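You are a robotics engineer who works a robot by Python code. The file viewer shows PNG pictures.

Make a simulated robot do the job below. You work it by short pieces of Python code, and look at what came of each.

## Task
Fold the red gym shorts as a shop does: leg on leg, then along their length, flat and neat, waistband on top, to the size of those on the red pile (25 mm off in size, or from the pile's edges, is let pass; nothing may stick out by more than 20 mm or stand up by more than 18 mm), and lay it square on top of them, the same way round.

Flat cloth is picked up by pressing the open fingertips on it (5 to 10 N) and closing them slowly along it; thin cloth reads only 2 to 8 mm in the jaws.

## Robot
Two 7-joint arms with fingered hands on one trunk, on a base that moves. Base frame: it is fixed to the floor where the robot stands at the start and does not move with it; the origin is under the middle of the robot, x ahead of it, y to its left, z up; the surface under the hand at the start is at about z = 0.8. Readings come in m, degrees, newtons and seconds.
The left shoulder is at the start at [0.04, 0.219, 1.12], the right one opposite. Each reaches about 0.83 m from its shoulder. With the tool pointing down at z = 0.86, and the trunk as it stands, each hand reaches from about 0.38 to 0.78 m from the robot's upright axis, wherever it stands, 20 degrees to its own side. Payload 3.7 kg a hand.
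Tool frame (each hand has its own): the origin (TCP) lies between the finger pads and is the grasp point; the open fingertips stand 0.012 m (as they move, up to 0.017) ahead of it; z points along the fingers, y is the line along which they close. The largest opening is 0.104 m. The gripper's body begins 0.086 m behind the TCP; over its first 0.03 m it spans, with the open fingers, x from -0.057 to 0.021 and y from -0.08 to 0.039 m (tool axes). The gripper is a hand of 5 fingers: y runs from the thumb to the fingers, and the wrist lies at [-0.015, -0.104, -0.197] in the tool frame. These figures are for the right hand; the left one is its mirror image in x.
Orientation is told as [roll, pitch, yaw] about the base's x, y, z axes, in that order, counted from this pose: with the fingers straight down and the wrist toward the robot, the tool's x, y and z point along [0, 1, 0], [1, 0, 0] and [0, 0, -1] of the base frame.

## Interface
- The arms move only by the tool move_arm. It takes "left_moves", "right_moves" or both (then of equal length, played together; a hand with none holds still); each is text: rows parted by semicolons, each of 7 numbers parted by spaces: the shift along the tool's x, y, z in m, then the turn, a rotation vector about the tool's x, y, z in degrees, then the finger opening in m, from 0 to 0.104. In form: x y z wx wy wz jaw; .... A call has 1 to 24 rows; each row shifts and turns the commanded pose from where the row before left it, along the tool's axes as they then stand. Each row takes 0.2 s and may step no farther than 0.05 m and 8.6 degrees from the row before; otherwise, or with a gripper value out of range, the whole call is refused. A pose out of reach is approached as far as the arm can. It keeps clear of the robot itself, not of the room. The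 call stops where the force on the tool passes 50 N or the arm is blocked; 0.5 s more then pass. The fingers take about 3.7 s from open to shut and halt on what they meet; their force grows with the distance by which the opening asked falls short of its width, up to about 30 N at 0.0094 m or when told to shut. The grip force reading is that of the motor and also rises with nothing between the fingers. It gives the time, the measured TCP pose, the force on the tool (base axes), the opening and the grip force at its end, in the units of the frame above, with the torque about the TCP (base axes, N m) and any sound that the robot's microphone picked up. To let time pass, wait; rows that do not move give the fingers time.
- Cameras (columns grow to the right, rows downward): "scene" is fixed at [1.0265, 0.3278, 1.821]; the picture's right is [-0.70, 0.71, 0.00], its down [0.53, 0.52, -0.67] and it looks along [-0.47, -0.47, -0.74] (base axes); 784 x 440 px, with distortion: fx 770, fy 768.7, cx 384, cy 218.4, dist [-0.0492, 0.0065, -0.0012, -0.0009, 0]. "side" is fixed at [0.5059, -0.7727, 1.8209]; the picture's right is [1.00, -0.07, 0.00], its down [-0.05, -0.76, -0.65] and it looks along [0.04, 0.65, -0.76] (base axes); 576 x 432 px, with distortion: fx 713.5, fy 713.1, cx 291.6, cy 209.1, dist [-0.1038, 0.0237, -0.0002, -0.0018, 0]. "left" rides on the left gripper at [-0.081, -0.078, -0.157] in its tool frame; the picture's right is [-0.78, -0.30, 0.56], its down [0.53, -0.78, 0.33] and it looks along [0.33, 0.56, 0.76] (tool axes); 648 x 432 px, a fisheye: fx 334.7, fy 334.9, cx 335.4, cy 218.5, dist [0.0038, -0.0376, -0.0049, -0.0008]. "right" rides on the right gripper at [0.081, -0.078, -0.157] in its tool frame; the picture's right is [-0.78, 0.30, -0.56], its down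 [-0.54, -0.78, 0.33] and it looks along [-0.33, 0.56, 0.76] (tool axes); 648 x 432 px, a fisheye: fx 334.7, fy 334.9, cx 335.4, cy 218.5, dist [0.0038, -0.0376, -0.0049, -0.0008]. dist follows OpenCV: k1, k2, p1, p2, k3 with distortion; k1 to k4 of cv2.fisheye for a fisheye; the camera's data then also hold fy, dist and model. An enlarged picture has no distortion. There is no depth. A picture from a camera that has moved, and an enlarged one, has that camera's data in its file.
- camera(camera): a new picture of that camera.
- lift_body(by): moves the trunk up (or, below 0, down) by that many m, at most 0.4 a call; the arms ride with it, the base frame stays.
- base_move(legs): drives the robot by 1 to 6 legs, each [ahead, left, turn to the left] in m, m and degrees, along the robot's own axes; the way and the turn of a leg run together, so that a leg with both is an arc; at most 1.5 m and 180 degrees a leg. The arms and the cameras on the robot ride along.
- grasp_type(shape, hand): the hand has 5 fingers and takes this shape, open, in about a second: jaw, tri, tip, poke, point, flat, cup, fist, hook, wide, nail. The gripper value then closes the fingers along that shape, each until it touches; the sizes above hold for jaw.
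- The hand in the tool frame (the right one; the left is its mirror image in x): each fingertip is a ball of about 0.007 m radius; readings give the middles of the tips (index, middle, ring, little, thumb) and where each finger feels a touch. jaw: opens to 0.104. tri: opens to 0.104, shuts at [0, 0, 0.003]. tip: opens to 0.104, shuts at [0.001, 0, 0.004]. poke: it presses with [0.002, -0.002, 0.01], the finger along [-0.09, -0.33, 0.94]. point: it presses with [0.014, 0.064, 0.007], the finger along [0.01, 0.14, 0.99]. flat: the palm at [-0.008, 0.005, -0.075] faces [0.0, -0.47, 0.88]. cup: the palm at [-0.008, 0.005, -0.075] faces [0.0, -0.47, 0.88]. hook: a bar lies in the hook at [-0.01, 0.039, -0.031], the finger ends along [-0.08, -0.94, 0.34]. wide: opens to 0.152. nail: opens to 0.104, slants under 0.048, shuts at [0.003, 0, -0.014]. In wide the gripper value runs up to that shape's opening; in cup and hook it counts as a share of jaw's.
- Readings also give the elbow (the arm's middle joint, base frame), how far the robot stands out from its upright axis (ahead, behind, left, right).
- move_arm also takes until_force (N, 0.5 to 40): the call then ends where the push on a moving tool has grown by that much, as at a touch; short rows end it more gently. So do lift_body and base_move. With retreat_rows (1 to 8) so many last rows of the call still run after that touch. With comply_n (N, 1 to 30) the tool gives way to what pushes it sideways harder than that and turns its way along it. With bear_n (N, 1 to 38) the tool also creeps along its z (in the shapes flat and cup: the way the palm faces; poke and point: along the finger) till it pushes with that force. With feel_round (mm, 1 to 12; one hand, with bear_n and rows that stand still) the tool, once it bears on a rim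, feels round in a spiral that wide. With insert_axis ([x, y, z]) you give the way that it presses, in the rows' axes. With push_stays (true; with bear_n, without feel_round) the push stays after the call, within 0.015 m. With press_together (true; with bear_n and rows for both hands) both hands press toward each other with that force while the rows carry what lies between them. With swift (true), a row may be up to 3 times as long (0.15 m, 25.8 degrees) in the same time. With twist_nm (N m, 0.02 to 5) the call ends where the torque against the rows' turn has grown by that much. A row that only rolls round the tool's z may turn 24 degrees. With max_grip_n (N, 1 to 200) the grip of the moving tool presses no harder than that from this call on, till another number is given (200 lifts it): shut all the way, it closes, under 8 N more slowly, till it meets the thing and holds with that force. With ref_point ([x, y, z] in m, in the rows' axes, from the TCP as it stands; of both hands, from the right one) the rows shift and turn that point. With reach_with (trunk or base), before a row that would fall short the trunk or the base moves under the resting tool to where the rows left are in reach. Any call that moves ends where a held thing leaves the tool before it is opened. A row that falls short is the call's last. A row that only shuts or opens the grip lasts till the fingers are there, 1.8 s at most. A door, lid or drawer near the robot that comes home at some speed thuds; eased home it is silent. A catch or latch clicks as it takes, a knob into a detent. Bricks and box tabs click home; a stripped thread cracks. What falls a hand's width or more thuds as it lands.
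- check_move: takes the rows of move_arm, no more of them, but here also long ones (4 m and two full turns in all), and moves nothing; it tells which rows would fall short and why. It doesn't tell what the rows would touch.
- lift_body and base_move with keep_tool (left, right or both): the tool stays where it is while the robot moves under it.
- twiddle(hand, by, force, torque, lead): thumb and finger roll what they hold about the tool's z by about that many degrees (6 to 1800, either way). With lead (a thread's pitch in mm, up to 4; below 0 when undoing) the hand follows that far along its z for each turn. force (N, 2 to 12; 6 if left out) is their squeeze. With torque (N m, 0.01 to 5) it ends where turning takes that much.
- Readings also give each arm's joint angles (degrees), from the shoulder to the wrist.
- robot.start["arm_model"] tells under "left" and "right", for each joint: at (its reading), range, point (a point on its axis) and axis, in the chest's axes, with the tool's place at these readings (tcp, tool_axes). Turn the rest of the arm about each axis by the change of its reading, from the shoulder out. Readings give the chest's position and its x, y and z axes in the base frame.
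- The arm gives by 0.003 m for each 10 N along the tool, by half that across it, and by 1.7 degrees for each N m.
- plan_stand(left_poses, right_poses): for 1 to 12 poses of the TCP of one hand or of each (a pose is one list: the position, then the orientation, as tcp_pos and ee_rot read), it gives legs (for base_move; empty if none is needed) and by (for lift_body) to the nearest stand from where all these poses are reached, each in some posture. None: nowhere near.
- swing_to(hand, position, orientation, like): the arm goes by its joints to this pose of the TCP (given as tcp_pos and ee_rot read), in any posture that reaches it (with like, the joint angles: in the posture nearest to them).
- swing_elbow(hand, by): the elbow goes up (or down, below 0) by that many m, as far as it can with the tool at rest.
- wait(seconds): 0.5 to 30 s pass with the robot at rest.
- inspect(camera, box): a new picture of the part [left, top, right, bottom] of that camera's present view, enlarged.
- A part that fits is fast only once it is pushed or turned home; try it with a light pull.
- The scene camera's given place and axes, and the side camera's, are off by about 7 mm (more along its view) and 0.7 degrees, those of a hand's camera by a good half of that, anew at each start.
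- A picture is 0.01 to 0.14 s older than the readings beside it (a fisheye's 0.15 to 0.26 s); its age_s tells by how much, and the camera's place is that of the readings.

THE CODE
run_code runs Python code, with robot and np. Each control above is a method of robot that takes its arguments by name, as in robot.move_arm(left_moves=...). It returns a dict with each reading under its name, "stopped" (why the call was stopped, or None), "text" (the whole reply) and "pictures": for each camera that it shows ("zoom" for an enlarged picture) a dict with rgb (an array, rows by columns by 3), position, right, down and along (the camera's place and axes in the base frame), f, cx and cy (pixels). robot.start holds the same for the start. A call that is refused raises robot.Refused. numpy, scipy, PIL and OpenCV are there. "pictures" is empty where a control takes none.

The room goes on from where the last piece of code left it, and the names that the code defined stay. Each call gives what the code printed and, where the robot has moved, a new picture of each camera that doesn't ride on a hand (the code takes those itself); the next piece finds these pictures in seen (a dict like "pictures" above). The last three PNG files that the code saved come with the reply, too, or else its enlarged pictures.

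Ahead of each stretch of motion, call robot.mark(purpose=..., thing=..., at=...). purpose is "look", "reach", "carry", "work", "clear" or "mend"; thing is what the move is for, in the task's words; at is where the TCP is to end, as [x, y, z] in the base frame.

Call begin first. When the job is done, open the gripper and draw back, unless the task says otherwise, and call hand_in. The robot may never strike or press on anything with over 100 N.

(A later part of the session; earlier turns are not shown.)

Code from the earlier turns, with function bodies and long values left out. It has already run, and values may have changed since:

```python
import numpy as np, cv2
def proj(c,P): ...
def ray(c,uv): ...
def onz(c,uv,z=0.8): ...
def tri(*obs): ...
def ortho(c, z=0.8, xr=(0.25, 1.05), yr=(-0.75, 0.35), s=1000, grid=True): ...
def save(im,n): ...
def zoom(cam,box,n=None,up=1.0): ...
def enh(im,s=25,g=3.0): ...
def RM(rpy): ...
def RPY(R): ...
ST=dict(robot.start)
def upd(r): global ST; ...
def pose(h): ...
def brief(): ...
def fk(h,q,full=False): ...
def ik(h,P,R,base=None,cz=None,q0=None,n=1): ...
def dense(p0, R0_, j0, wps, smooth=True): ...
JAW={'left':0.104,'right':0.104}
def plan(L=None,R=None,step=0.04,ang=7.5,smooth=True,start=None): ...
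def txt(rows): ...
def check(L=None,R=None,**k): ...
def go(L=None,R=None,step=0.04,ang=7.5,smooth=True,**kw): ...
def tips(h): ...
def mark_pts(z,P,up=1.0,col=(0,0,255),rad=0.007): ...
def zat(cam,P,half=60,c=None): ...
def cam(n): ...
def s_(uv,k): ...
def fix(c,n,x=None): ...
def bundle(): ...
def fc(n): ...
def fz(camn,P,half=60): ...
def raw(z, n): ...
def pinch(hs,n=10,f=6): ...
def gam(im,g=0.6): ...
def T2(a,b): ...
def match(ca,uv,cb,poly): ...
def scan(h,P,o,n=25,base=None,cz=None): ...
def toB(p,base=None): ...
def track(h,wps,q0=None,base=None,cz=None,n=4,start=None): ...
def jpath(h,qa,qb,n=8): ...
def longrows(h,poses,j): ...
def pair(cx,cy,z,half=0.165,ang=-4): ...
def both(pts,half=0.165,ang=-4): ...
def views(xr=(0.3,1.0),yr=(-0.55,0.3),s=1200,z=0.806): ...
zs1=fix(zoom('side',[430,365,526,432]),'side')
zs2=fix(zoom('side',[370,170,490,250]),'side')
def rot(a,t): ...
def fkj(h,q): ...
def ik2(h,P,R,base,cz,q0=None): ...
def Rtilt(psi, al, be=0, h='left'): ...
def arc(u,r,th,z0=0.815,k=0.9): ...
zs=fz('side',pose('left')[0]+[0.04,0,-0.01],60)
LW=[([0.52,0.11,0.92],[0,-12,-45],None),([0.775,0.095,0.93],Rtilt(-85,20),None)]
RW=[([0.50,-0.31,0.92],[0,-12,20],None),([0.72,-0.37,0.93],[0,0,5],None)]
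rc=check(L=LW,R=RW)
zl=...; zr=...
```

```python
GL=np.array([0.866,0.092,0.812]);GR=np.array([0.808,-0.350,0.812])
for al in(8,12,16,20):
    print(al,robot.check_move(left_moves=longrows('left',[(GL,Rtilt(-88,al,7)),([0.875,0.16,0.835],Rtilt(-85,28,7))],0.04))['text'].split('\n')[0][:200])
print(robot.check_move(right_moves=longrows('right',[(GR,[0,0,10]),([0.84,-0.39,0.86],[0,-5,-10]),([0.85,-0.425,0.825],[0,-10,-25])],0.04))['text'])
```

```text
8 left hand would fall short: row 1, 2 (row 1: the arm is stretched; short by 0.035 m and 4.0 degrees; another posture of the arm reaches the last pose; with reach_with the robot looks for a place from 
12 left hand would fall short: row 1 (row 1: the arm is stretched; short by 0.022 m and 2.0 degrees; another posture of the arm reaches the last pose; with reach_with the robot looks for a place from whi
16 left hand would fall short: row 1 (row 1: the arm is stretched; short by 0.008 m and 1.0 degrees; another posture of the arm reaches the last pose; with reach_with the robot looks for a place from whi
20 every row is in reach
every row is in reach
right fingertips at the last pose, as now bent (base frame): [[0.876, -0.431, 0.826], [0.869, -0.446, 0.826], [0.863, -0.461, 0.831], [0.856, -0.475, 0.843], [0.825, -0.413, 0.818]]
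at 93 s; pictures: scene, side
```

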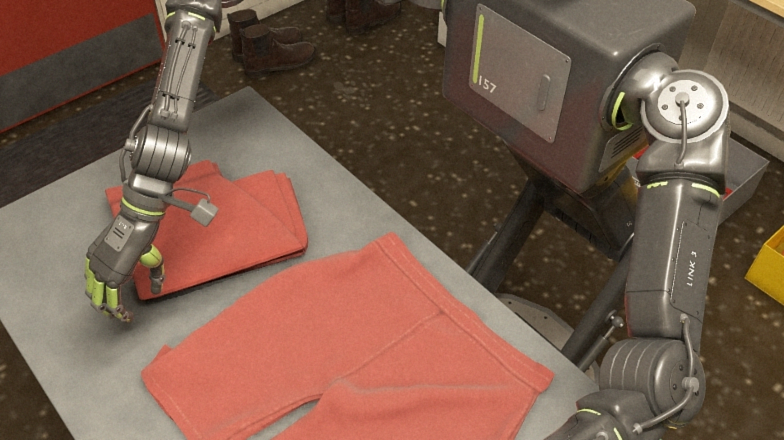

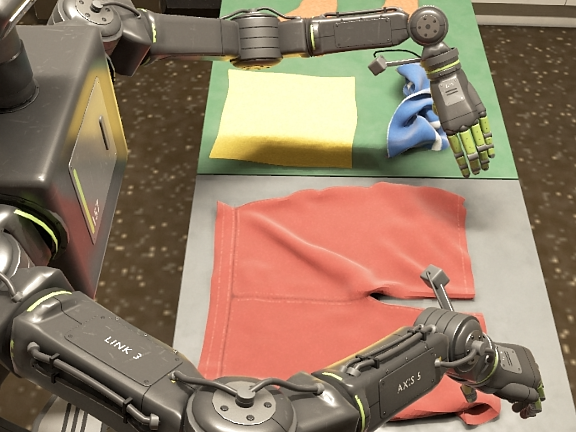

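```python
JAW['left']=0.0976
r=go(L=[([0.866,0.092,0.925],Rtilt(-88,15,6),0.04)],R=[([0.808,-0.350,0.925],[0,0,10],0.032)],step=0.0015)
r=upd(robot.lift_body(by=-0.08));brief()
def peek(h,n,P=None,half=80,drop=None,up=1.5,g=.85):
    T=tips(h);P=pose(h)[0] if P is None else P
    z=fz(h,P,half);X=T if drop is None else np.r_[T,T-[0,0,drop]]
    save(gam(mark_pts(z,X,up),g),n);return z
zl=peek('left','a',GL,80,pose('left')[0][2]-0.812);zr=peek('right','b',GR,80,pose('right')[0][2]-0.812)
```

```text
t 99.6 stopped: None base [0.1991, -0.1213, -5.5] chest [0.204, -0.1225, 1.1294]
left [0.8648, 0.0926, 0.8472] [15.3, -5.9, -89.5] F [0.0, 0.5, 0.0] w 0.0384 g 0.1 q [62.4, 28.9, -32.1, 41.4, 84.3, -80.8, -93.1]
right [0.8065, -0.3501, 0.8463] [0.0, 0.1, 9.9] F [0.1, -0.2, -0.3] w 0.0328 g 0.2 q [98.0, 34.1, -119.6, 80.7, 73.3, -36.2, 45.9]
at 100 s; pictures: scene, side, a.png, b.png
```

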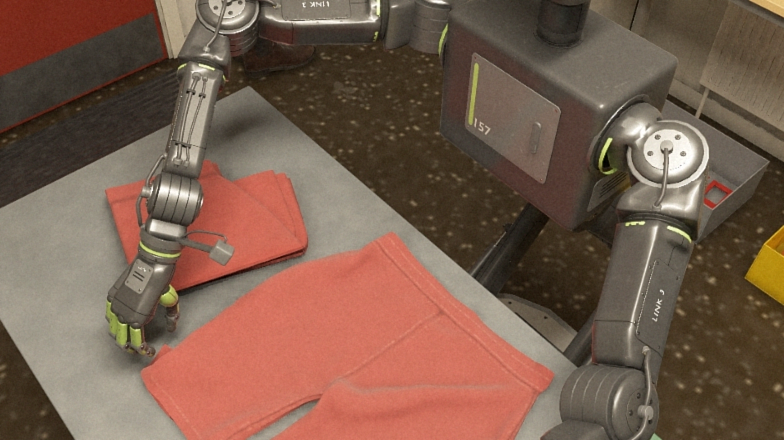

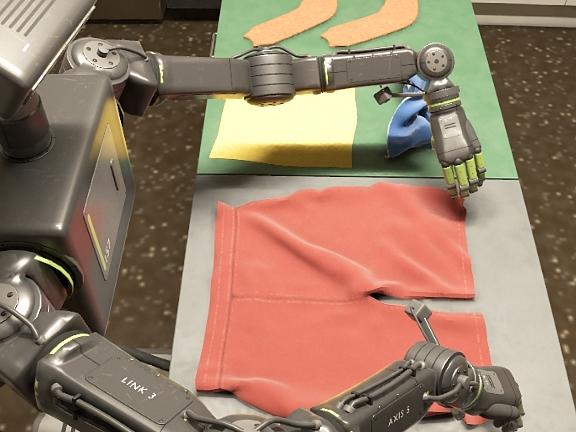

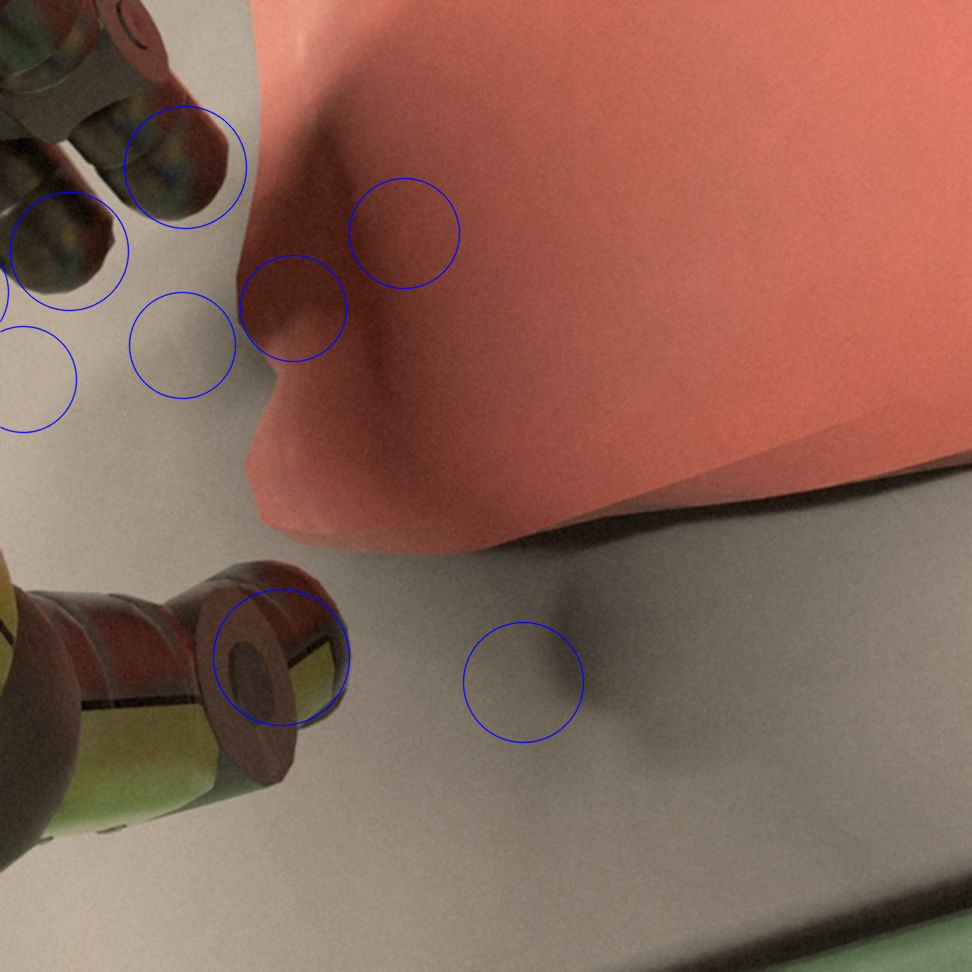

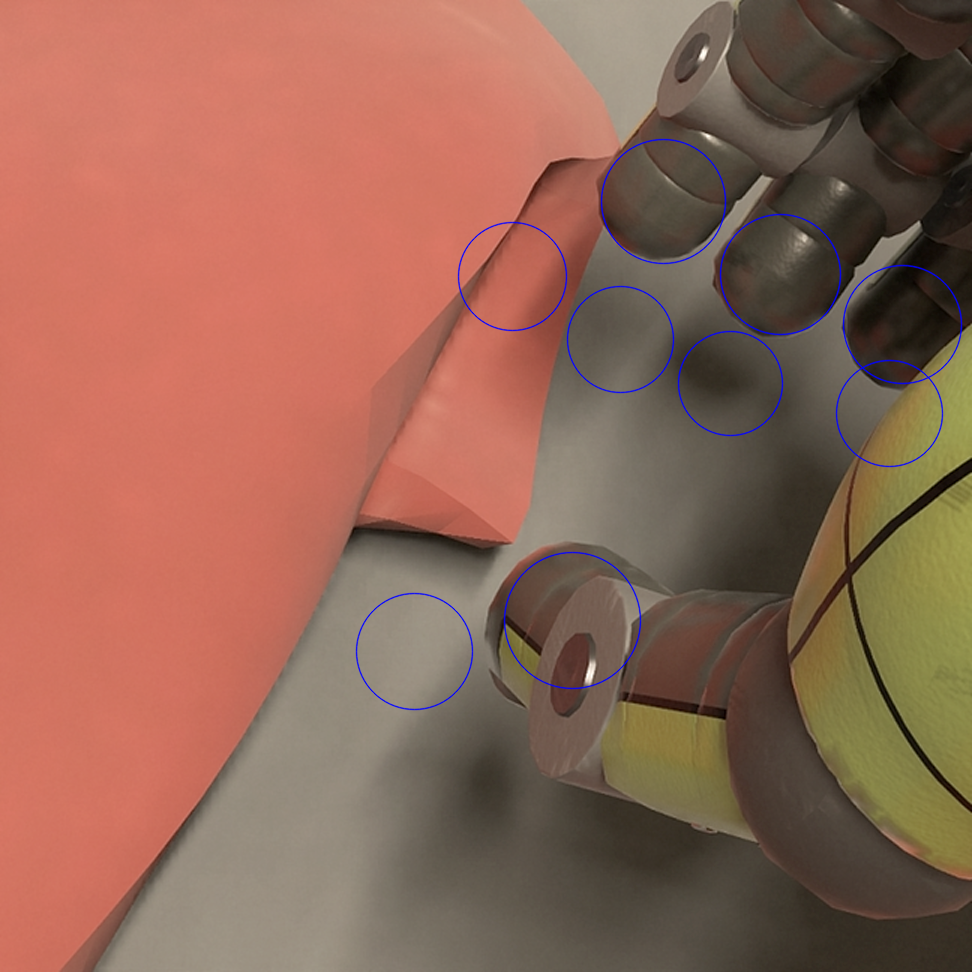

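```python
r=go(L=[([0.865,0.090,0.818],None,0.039)],R=[([0.807,-0.349,0.817],None,0.032)],step=0.008);brief()
def pinch(hs,n=9,f=6,g=15,pre=4):
    kw={}
    for h in hs:
        js=np.r_[[JAW[h]]*pre,np.linspace(JAW[h],0,n+1)[1:],0,0]
        kw[h+'_moves']=txt([[0,0,0,0,0,0,j] for j in js]);JAW[h]=0.0
    return upd(robot.move_arm(bear_n=f,max_grip_n=g,**kw))
r=pinch(['left','right']);brief();print(ST['left_fingertips'],ST['right_fingertips'])
zl=peek('left','a',None,70);zr=peek('right','b',None,70)
```

```text
t 100.7 stopped: None base [0.1991, -0.1213, -5.5] chest [0.2045, -0.1225, 1.1295]
left [0.8642, 0.0903, 0.8162] [15.2, -5.9, -89.5] F [-0.3, 0.4, 0.1] w 0.0386 g 0.1 q [60.7, 27.3, -31.8, 38.0, 84.0, -78.5, -96.8]
right [0.808, -0.3485, 0.8158] [0.0, 0.1, 10.0] F [0.1, -0.2, 0.3] w 0.0328 g 0.1 q [94.2, 32.9, -119.6, 78.4, 70.0, -33.9, 47.7]
t 105.2 stopped: None base [0.1991, -0.1213, -5.5] chest [0.2023, -0.1225, 1.1295]
left [0.867, 0.0874, 0.8107] [15.5, -6.2, -89.6] F [0.4, -0.2, 5.5] w 0.0092 g 15.3 q [61.6, 25.9, -31.7, 34.2, 83.9, -77.8, -99.2]
right [0.8086, -0.3487, 0.8098] [0.2, -0.2, 9.9] F [-0.4, 0.1, 6.8] w 0.008 g 14.6 q [93.0, 32.7, -119.3, 77.4, 69.3, -33.1, 47.8]
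[[-0.0064, 0.011, 0.0027], [0.0107, 0.0094, 0.0034], [0.0274, 0.0065, 0.0003], [0.0435, 0.0086, -0.012], [-0.0002, -0.004, 0.0002]] [[0.0064, 0.0099, 0.0026], [-0.0114, 0.007, 0.002], [-0.0272, 0.0064, 0.0002], [-0.0432, 0.0093, -0.0122], [0.0001, -0.0012, -0.0002]]
at 105 s; pictures: scene, side, a.png, b.png
```

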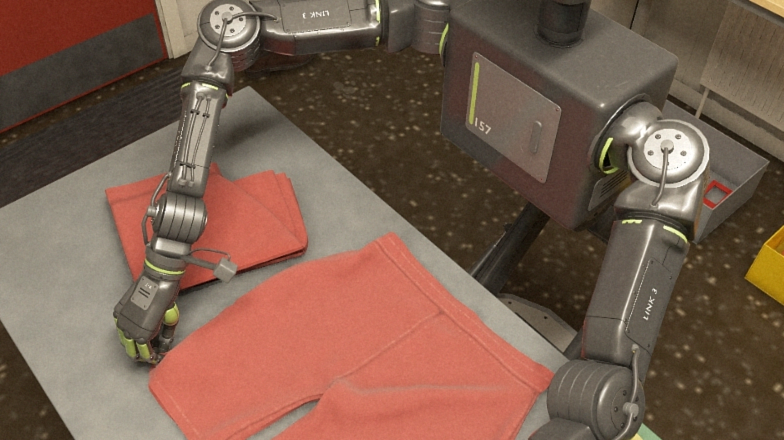

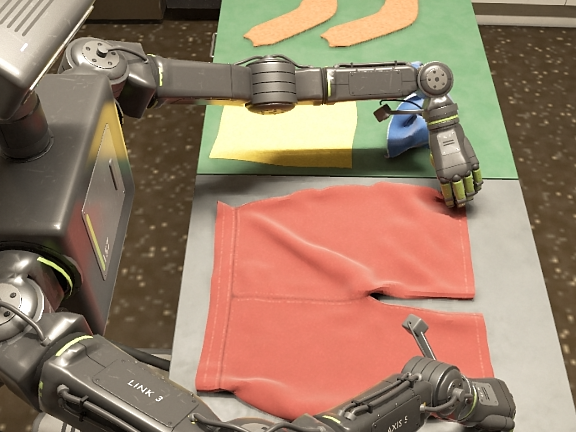

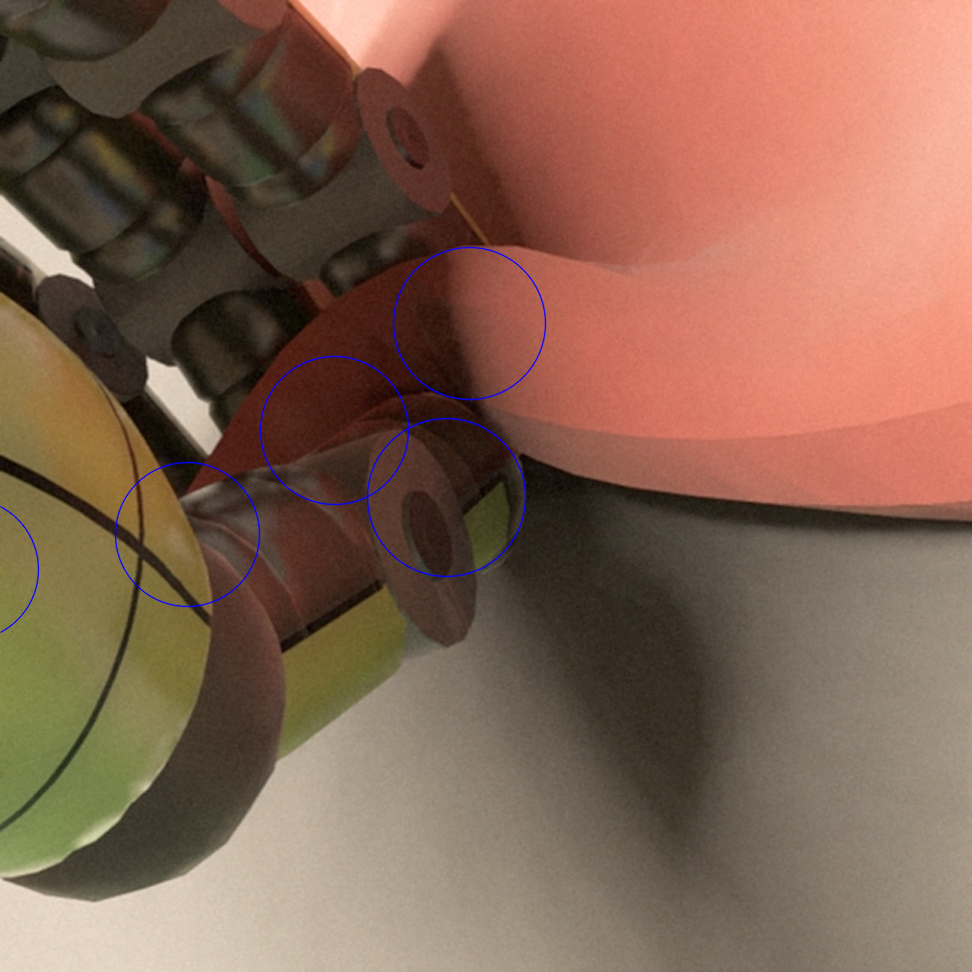

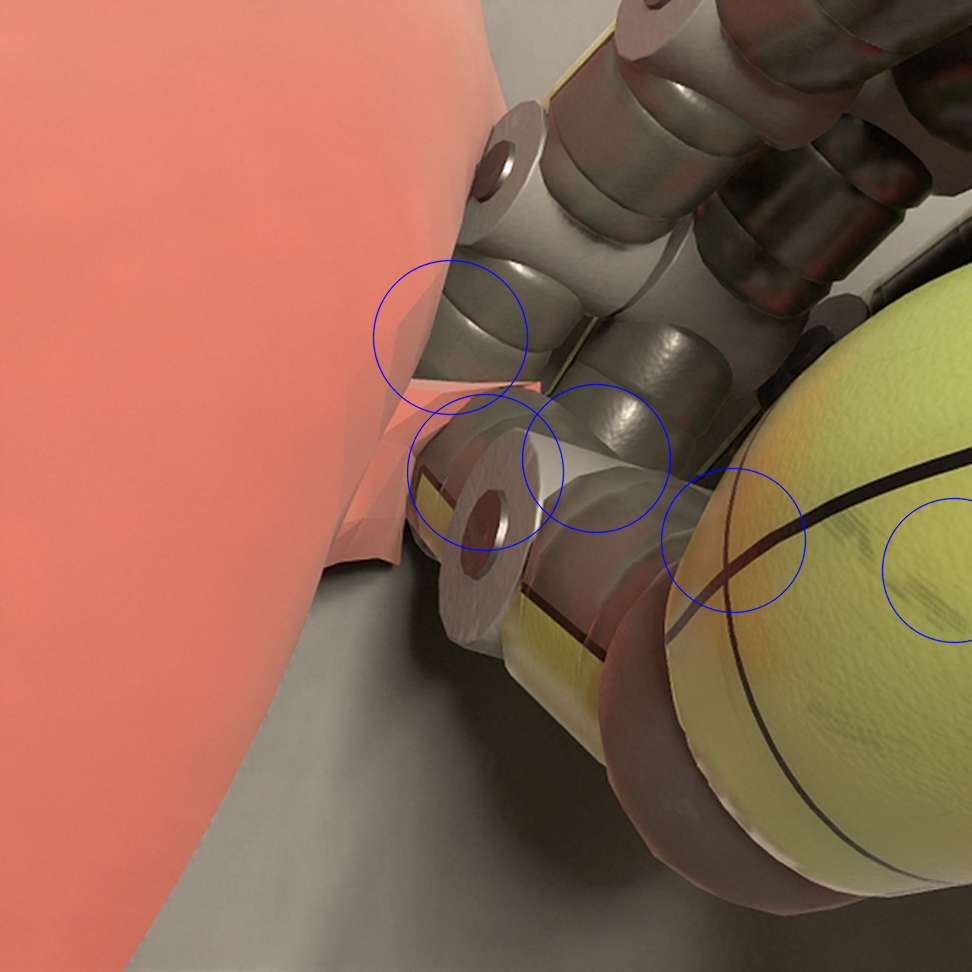

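```python
robot.mark(purpose='work',thing='legs of the red gym shorts (spread them flat)',at=[0.872,0.145,0.85])
LW=[([0.868,0.095,0.835],Rtilt(-88,17,6),None),([0.872,0.135,0.875],Rtilt(-85,24,12),None)]
RW=[([0.815,-0.372,0.835],[0,0,5],None),([0.84,-0.395,0.875],[0,0,-15],None)]
r=go(L=LW,R=RW,step=0.008,ang=3);brief();views()
Lc=fc('left');Rc=fc('right');save(gam(np.hstack([Lc['rgb'],Rc['rgb']]),.85),'c')
```

```text
t 108.1 stopped: None base [0.1991, -0.1213, -5.5] chest [0.204, -0.1219, 1.1293]
left [0.8722, 0.1365, 0.8712] [24.1, -10.6, -90.0] F [-0.4, -0.3, -0.4] w 0.0052 g 7.0 q [58.7, 34.1, -24.9, 44.9, 88.5, -79.5, -100.5]
right [0.8391, -0.3943, 0.8711] [-0.3, 0.1, -14.8] F [-0.3, 0.6, 0.1] w 0.004 g 14.7 q [99.1, 30.4, -118.4, 72.6, 69.4, -49.2, 66.1]
at 109 s; pictures: scene, side, a.png, b.png, c.png
```

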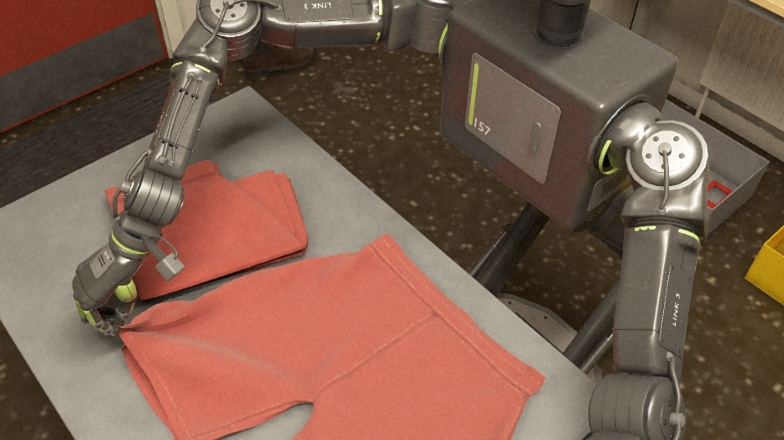

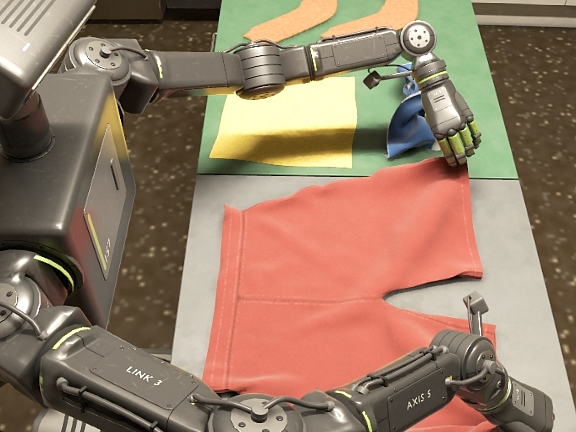

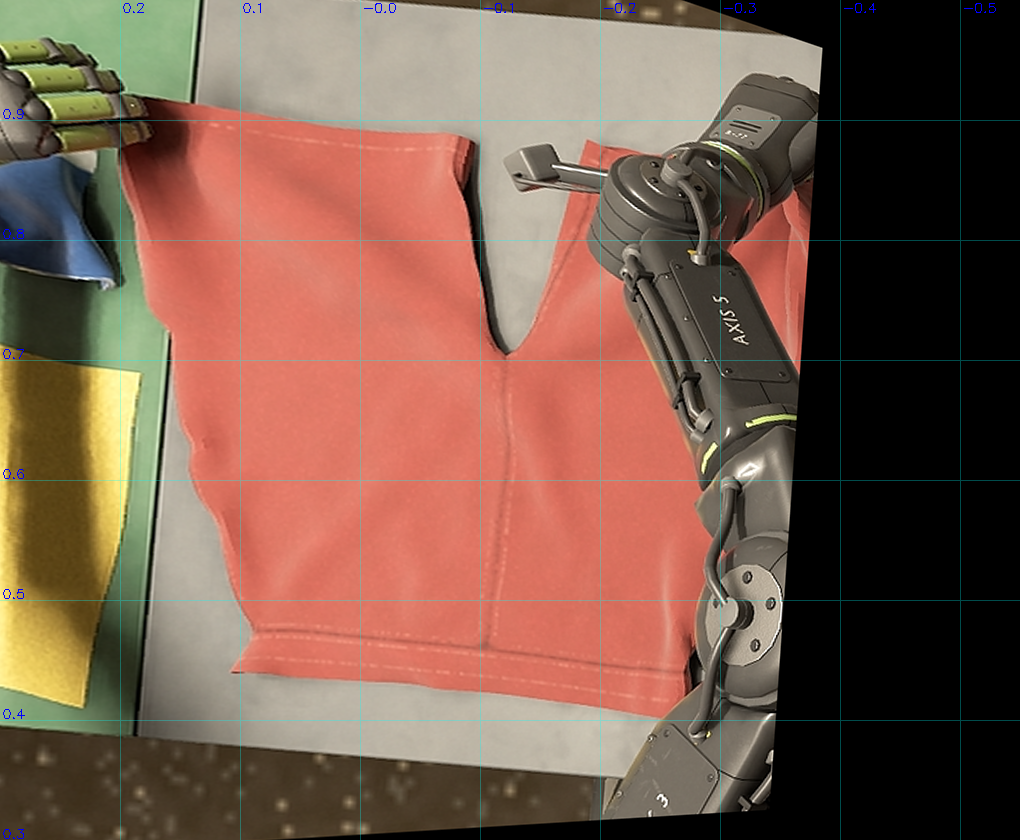

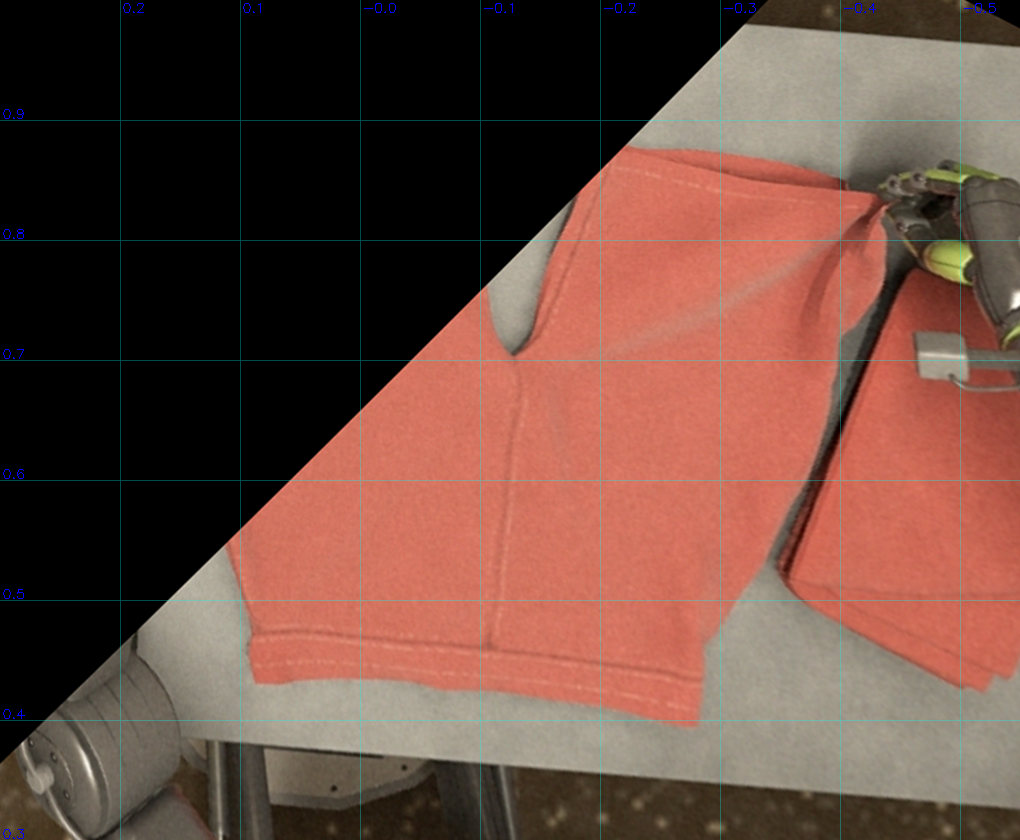

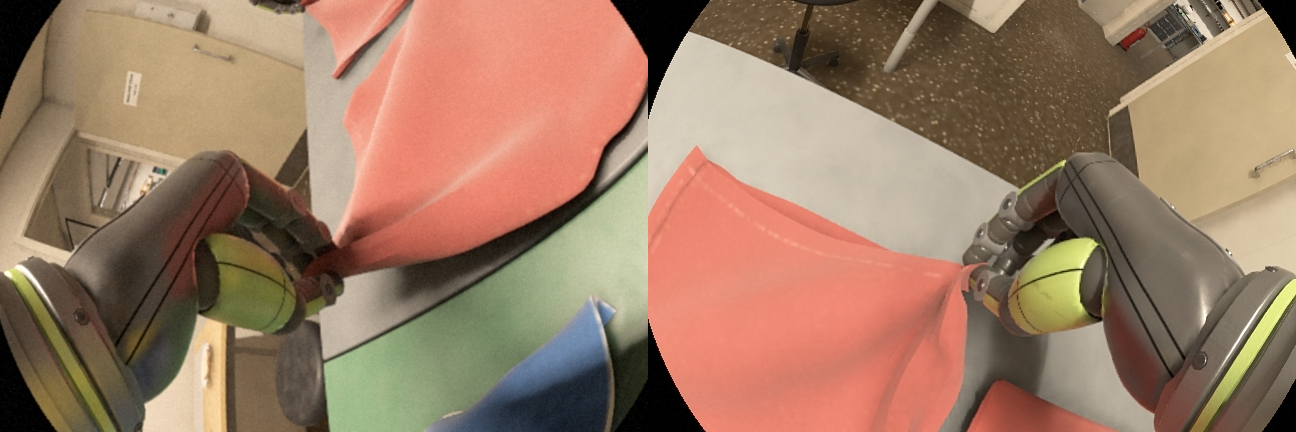

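```python
zl=peek('left','a',None,110,g=.7);zr=peek('right','b',pose('right')[0]+[-0.04,0.02,-0.04],130)
zc_=fix(zoom('scene',[70,240,330,440]),'scene');save(enh(cv2.resize(zc_['rgb'],None,fx=1.6,fy=1.6),g=1.5),'c')
```

```text
at 109 s; pictures: a.png, b.png, c.png
```

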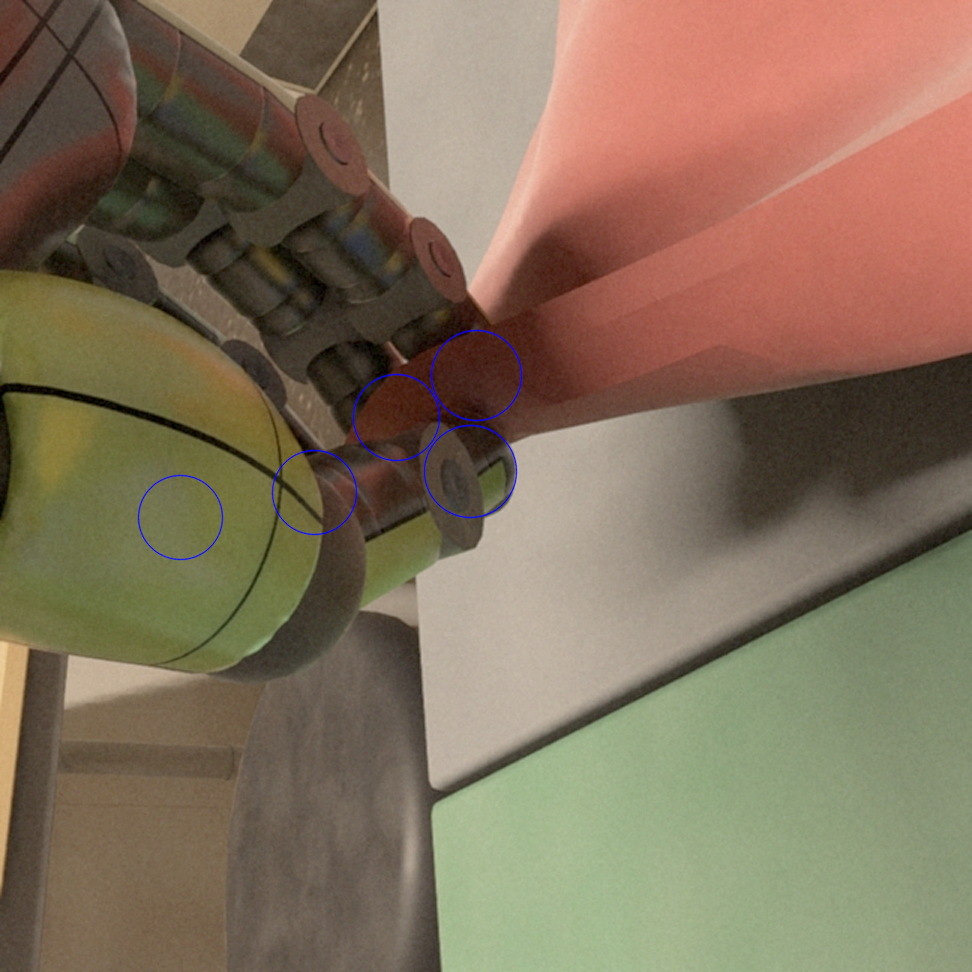

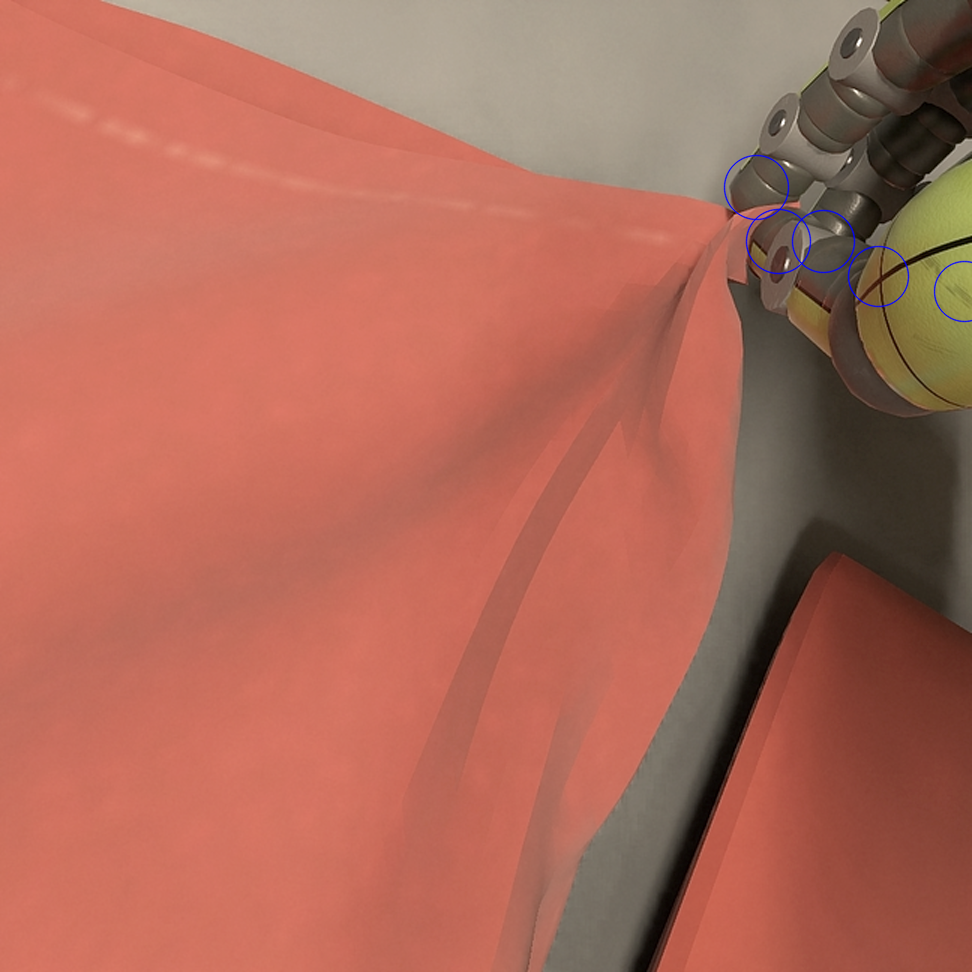

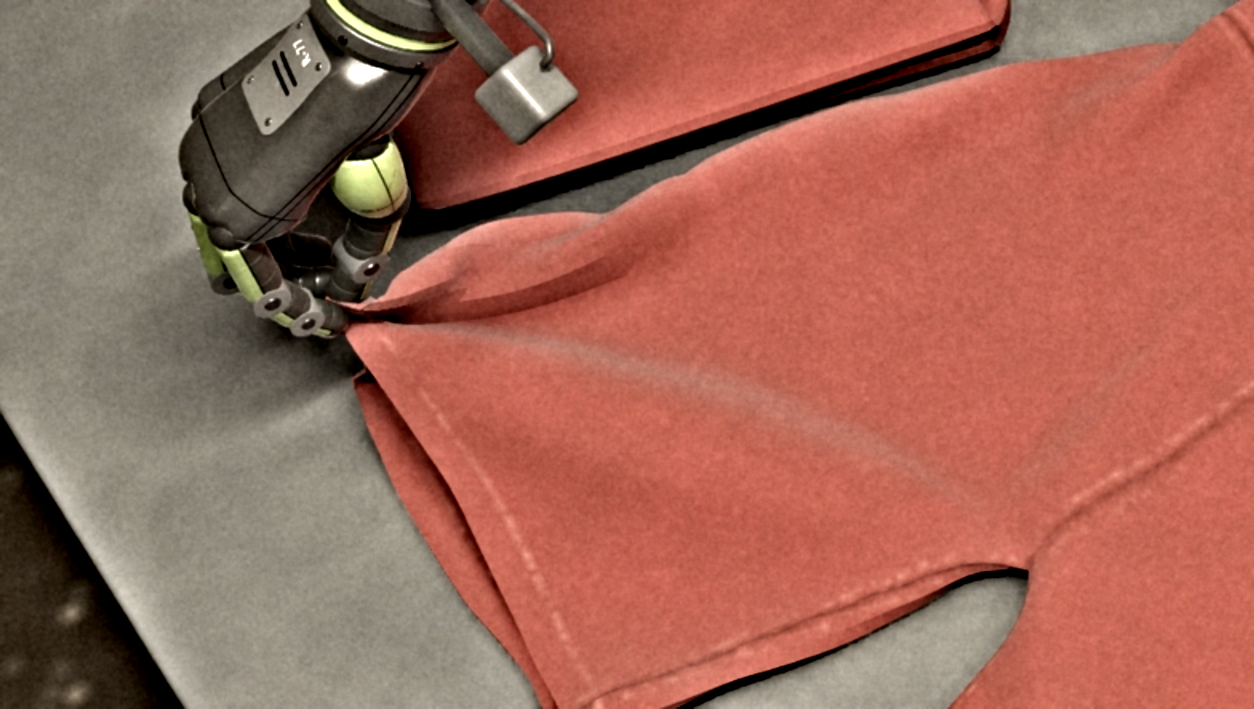

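```python
LW=[([0.872,0.142,0.862],None,None),([0.872,0.148,0.85],None,None)]
RW=[([0.841,-0.410,0.848],[0,0,-20],None),([0.842,-0.418,0.820],[0,0,-25],None)]
r=go(L=LW,R=RW,step=0.007,ang=3,max_grip_n=18);brief();views()
zr=peek('right','c',pose('right')[0]+[-0.04,0.02,-0.01],140)
```

```text
t 111.1 stopped: None base [0.1991, -0.1213, -5.5] chest [0.204, -0.1219, 1.1293]
left [0.8722, 0.1475, 0.8496] [24.0, -10.7, -90.0] F [-0.4, -0.3, 0.0] w 0.0036 g 8.3 q [58.5, 33.5, -24.4, 40.2, 88.7, -79.2, -105.3]
right [0.8427, -0.4184, 0.8203] [-0.1, 0.0, -24.8] F [-0.5, 0.9, 0.2] w 0.0022 g 18.0 q [92.9, 28.5, -118.9, 67.0, 63.9, -49.8, 76.8]
at 111 s; pictures: scene, side, a.png, b.png, c.png
```

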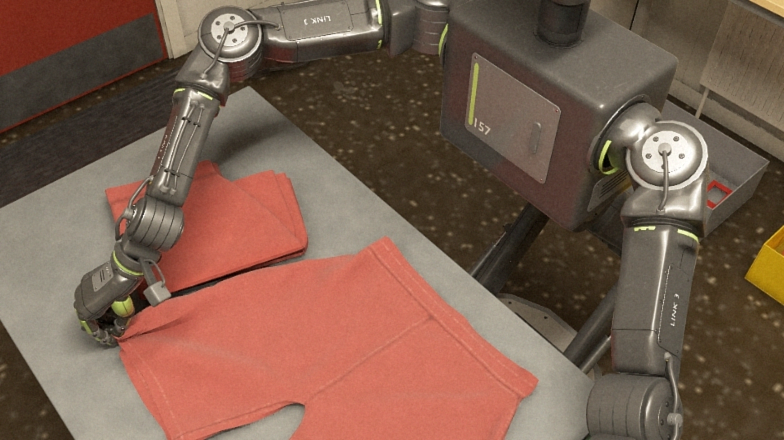

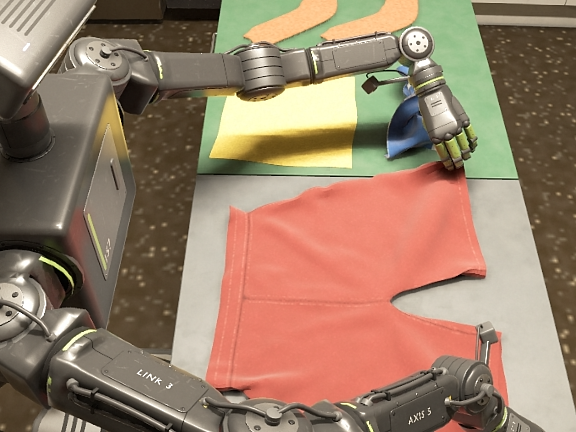

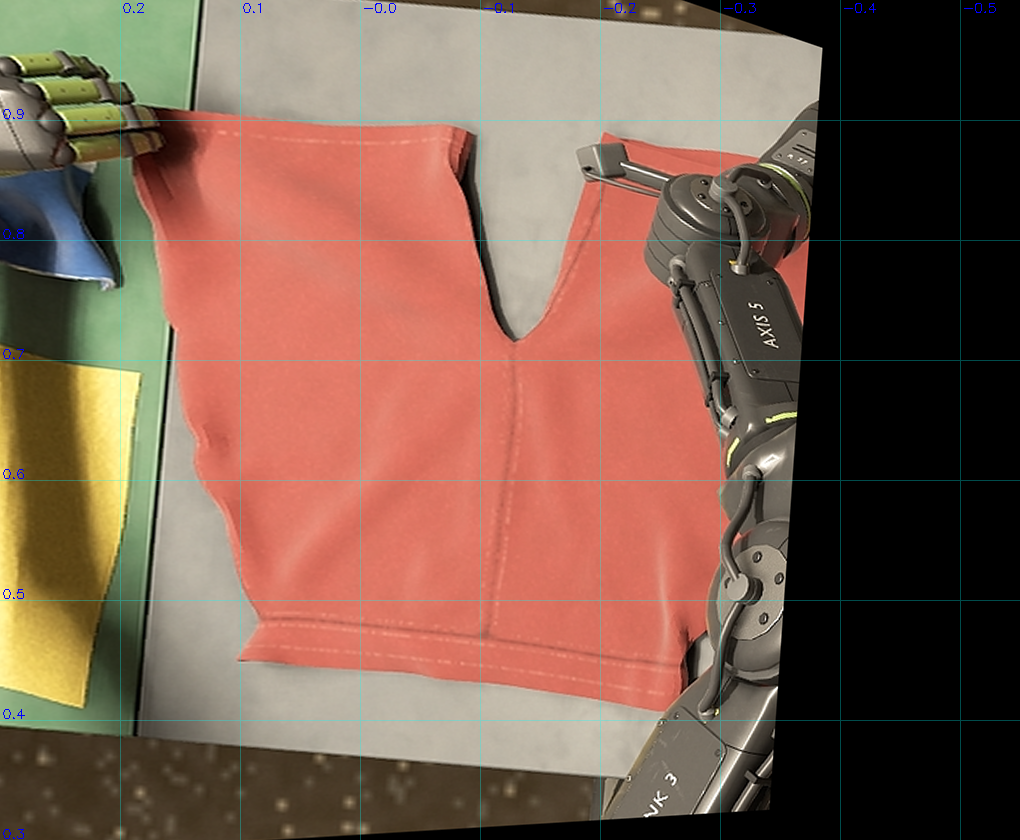

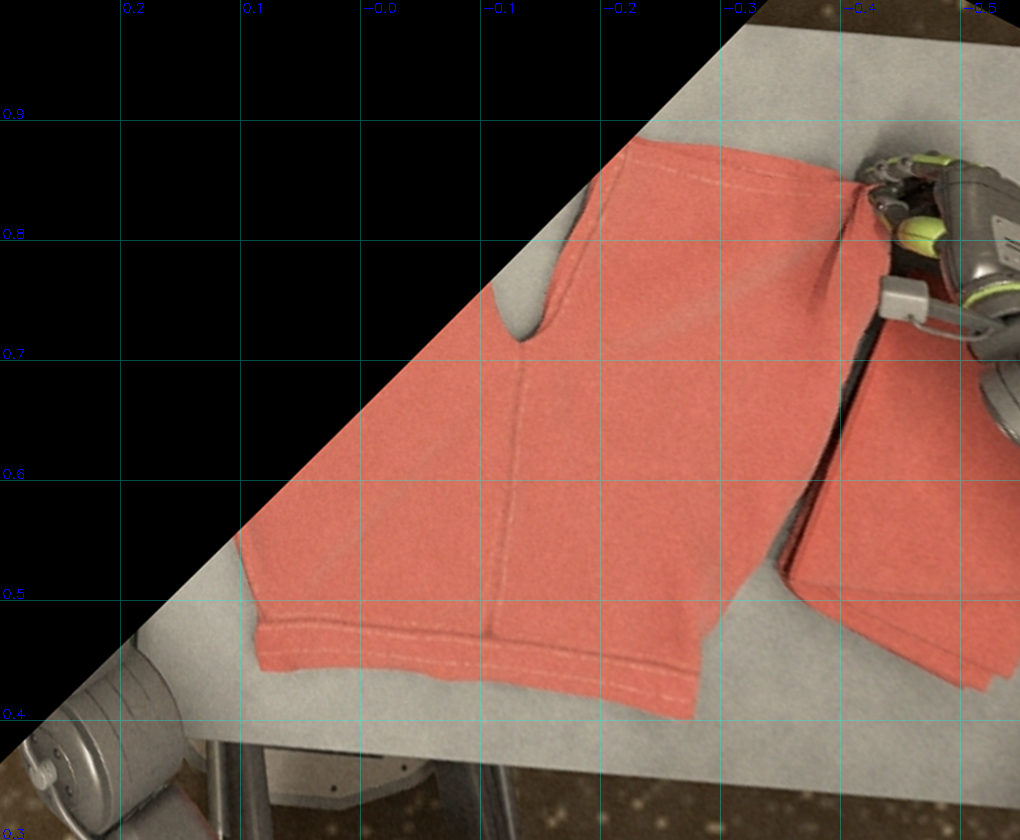

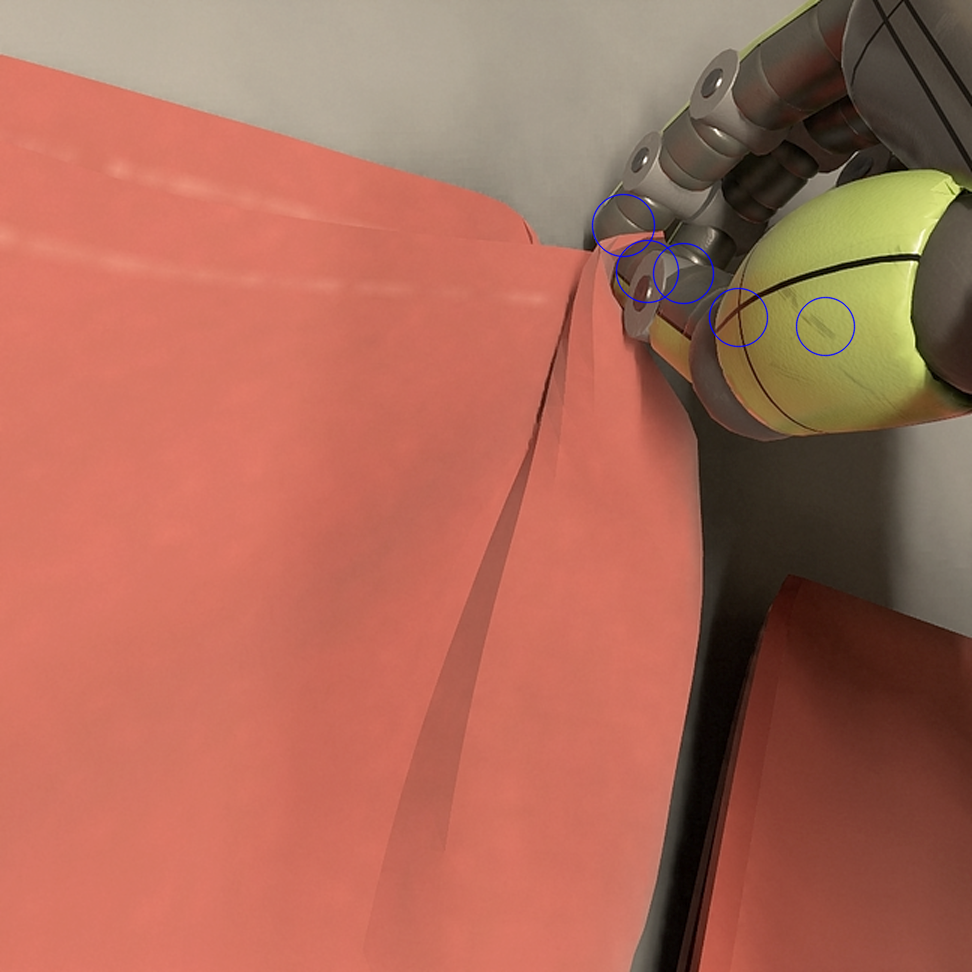

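```python
robot.mark(purpose='clear',thing='right hem corner of the red gym shorts',at=[0.83,-0.41,0.90])
pr=pose('right')[0]
r=go(R=[(pr+[0.004,-0.003,0.002],None,0.028)],step=0.001)
r=go(R=[(pr+[0.006,-0.012,0.03],None,0.035),(pr+[-0.01,0.0,0.09],[0,0,-10],0.04)],step=0.018);brief()
zr=peek('right','c',[0.82,-0.40,0.81],110)
zc_=fix(zoom('scene',[70,240,330,440]),'scene');save(enh(cv2.resize(zc_['rgb'],None,fx=1.6,fy=1.6),g=1.5),'b')
```

```text
t 115.3 stopped: None base [0.1991, -0.1213, -5.5] chest [0.2037, -0.1223, 1.1284]
left [0.8721, 0.1472, 0.85] [24.1, -10.6, -90.0] F [-0.5, -0.1, -0.1] w 0.0034 g 8.6 q [58.6, 33.5, -24.4, 40.2, 88.7, -79.3, -105.2]
right [0.8322, -0.4195, 0.9107] [-0.1, -0.1, -10.1] F [0.0, 0.0, 0.2] w 0.0384 g 0.1 q [103.3, 36.1, -117.0, 75.4, 74.8, -48.8, 54.9]
at 115 s; pictures: scene, side, c.png, b.png
```

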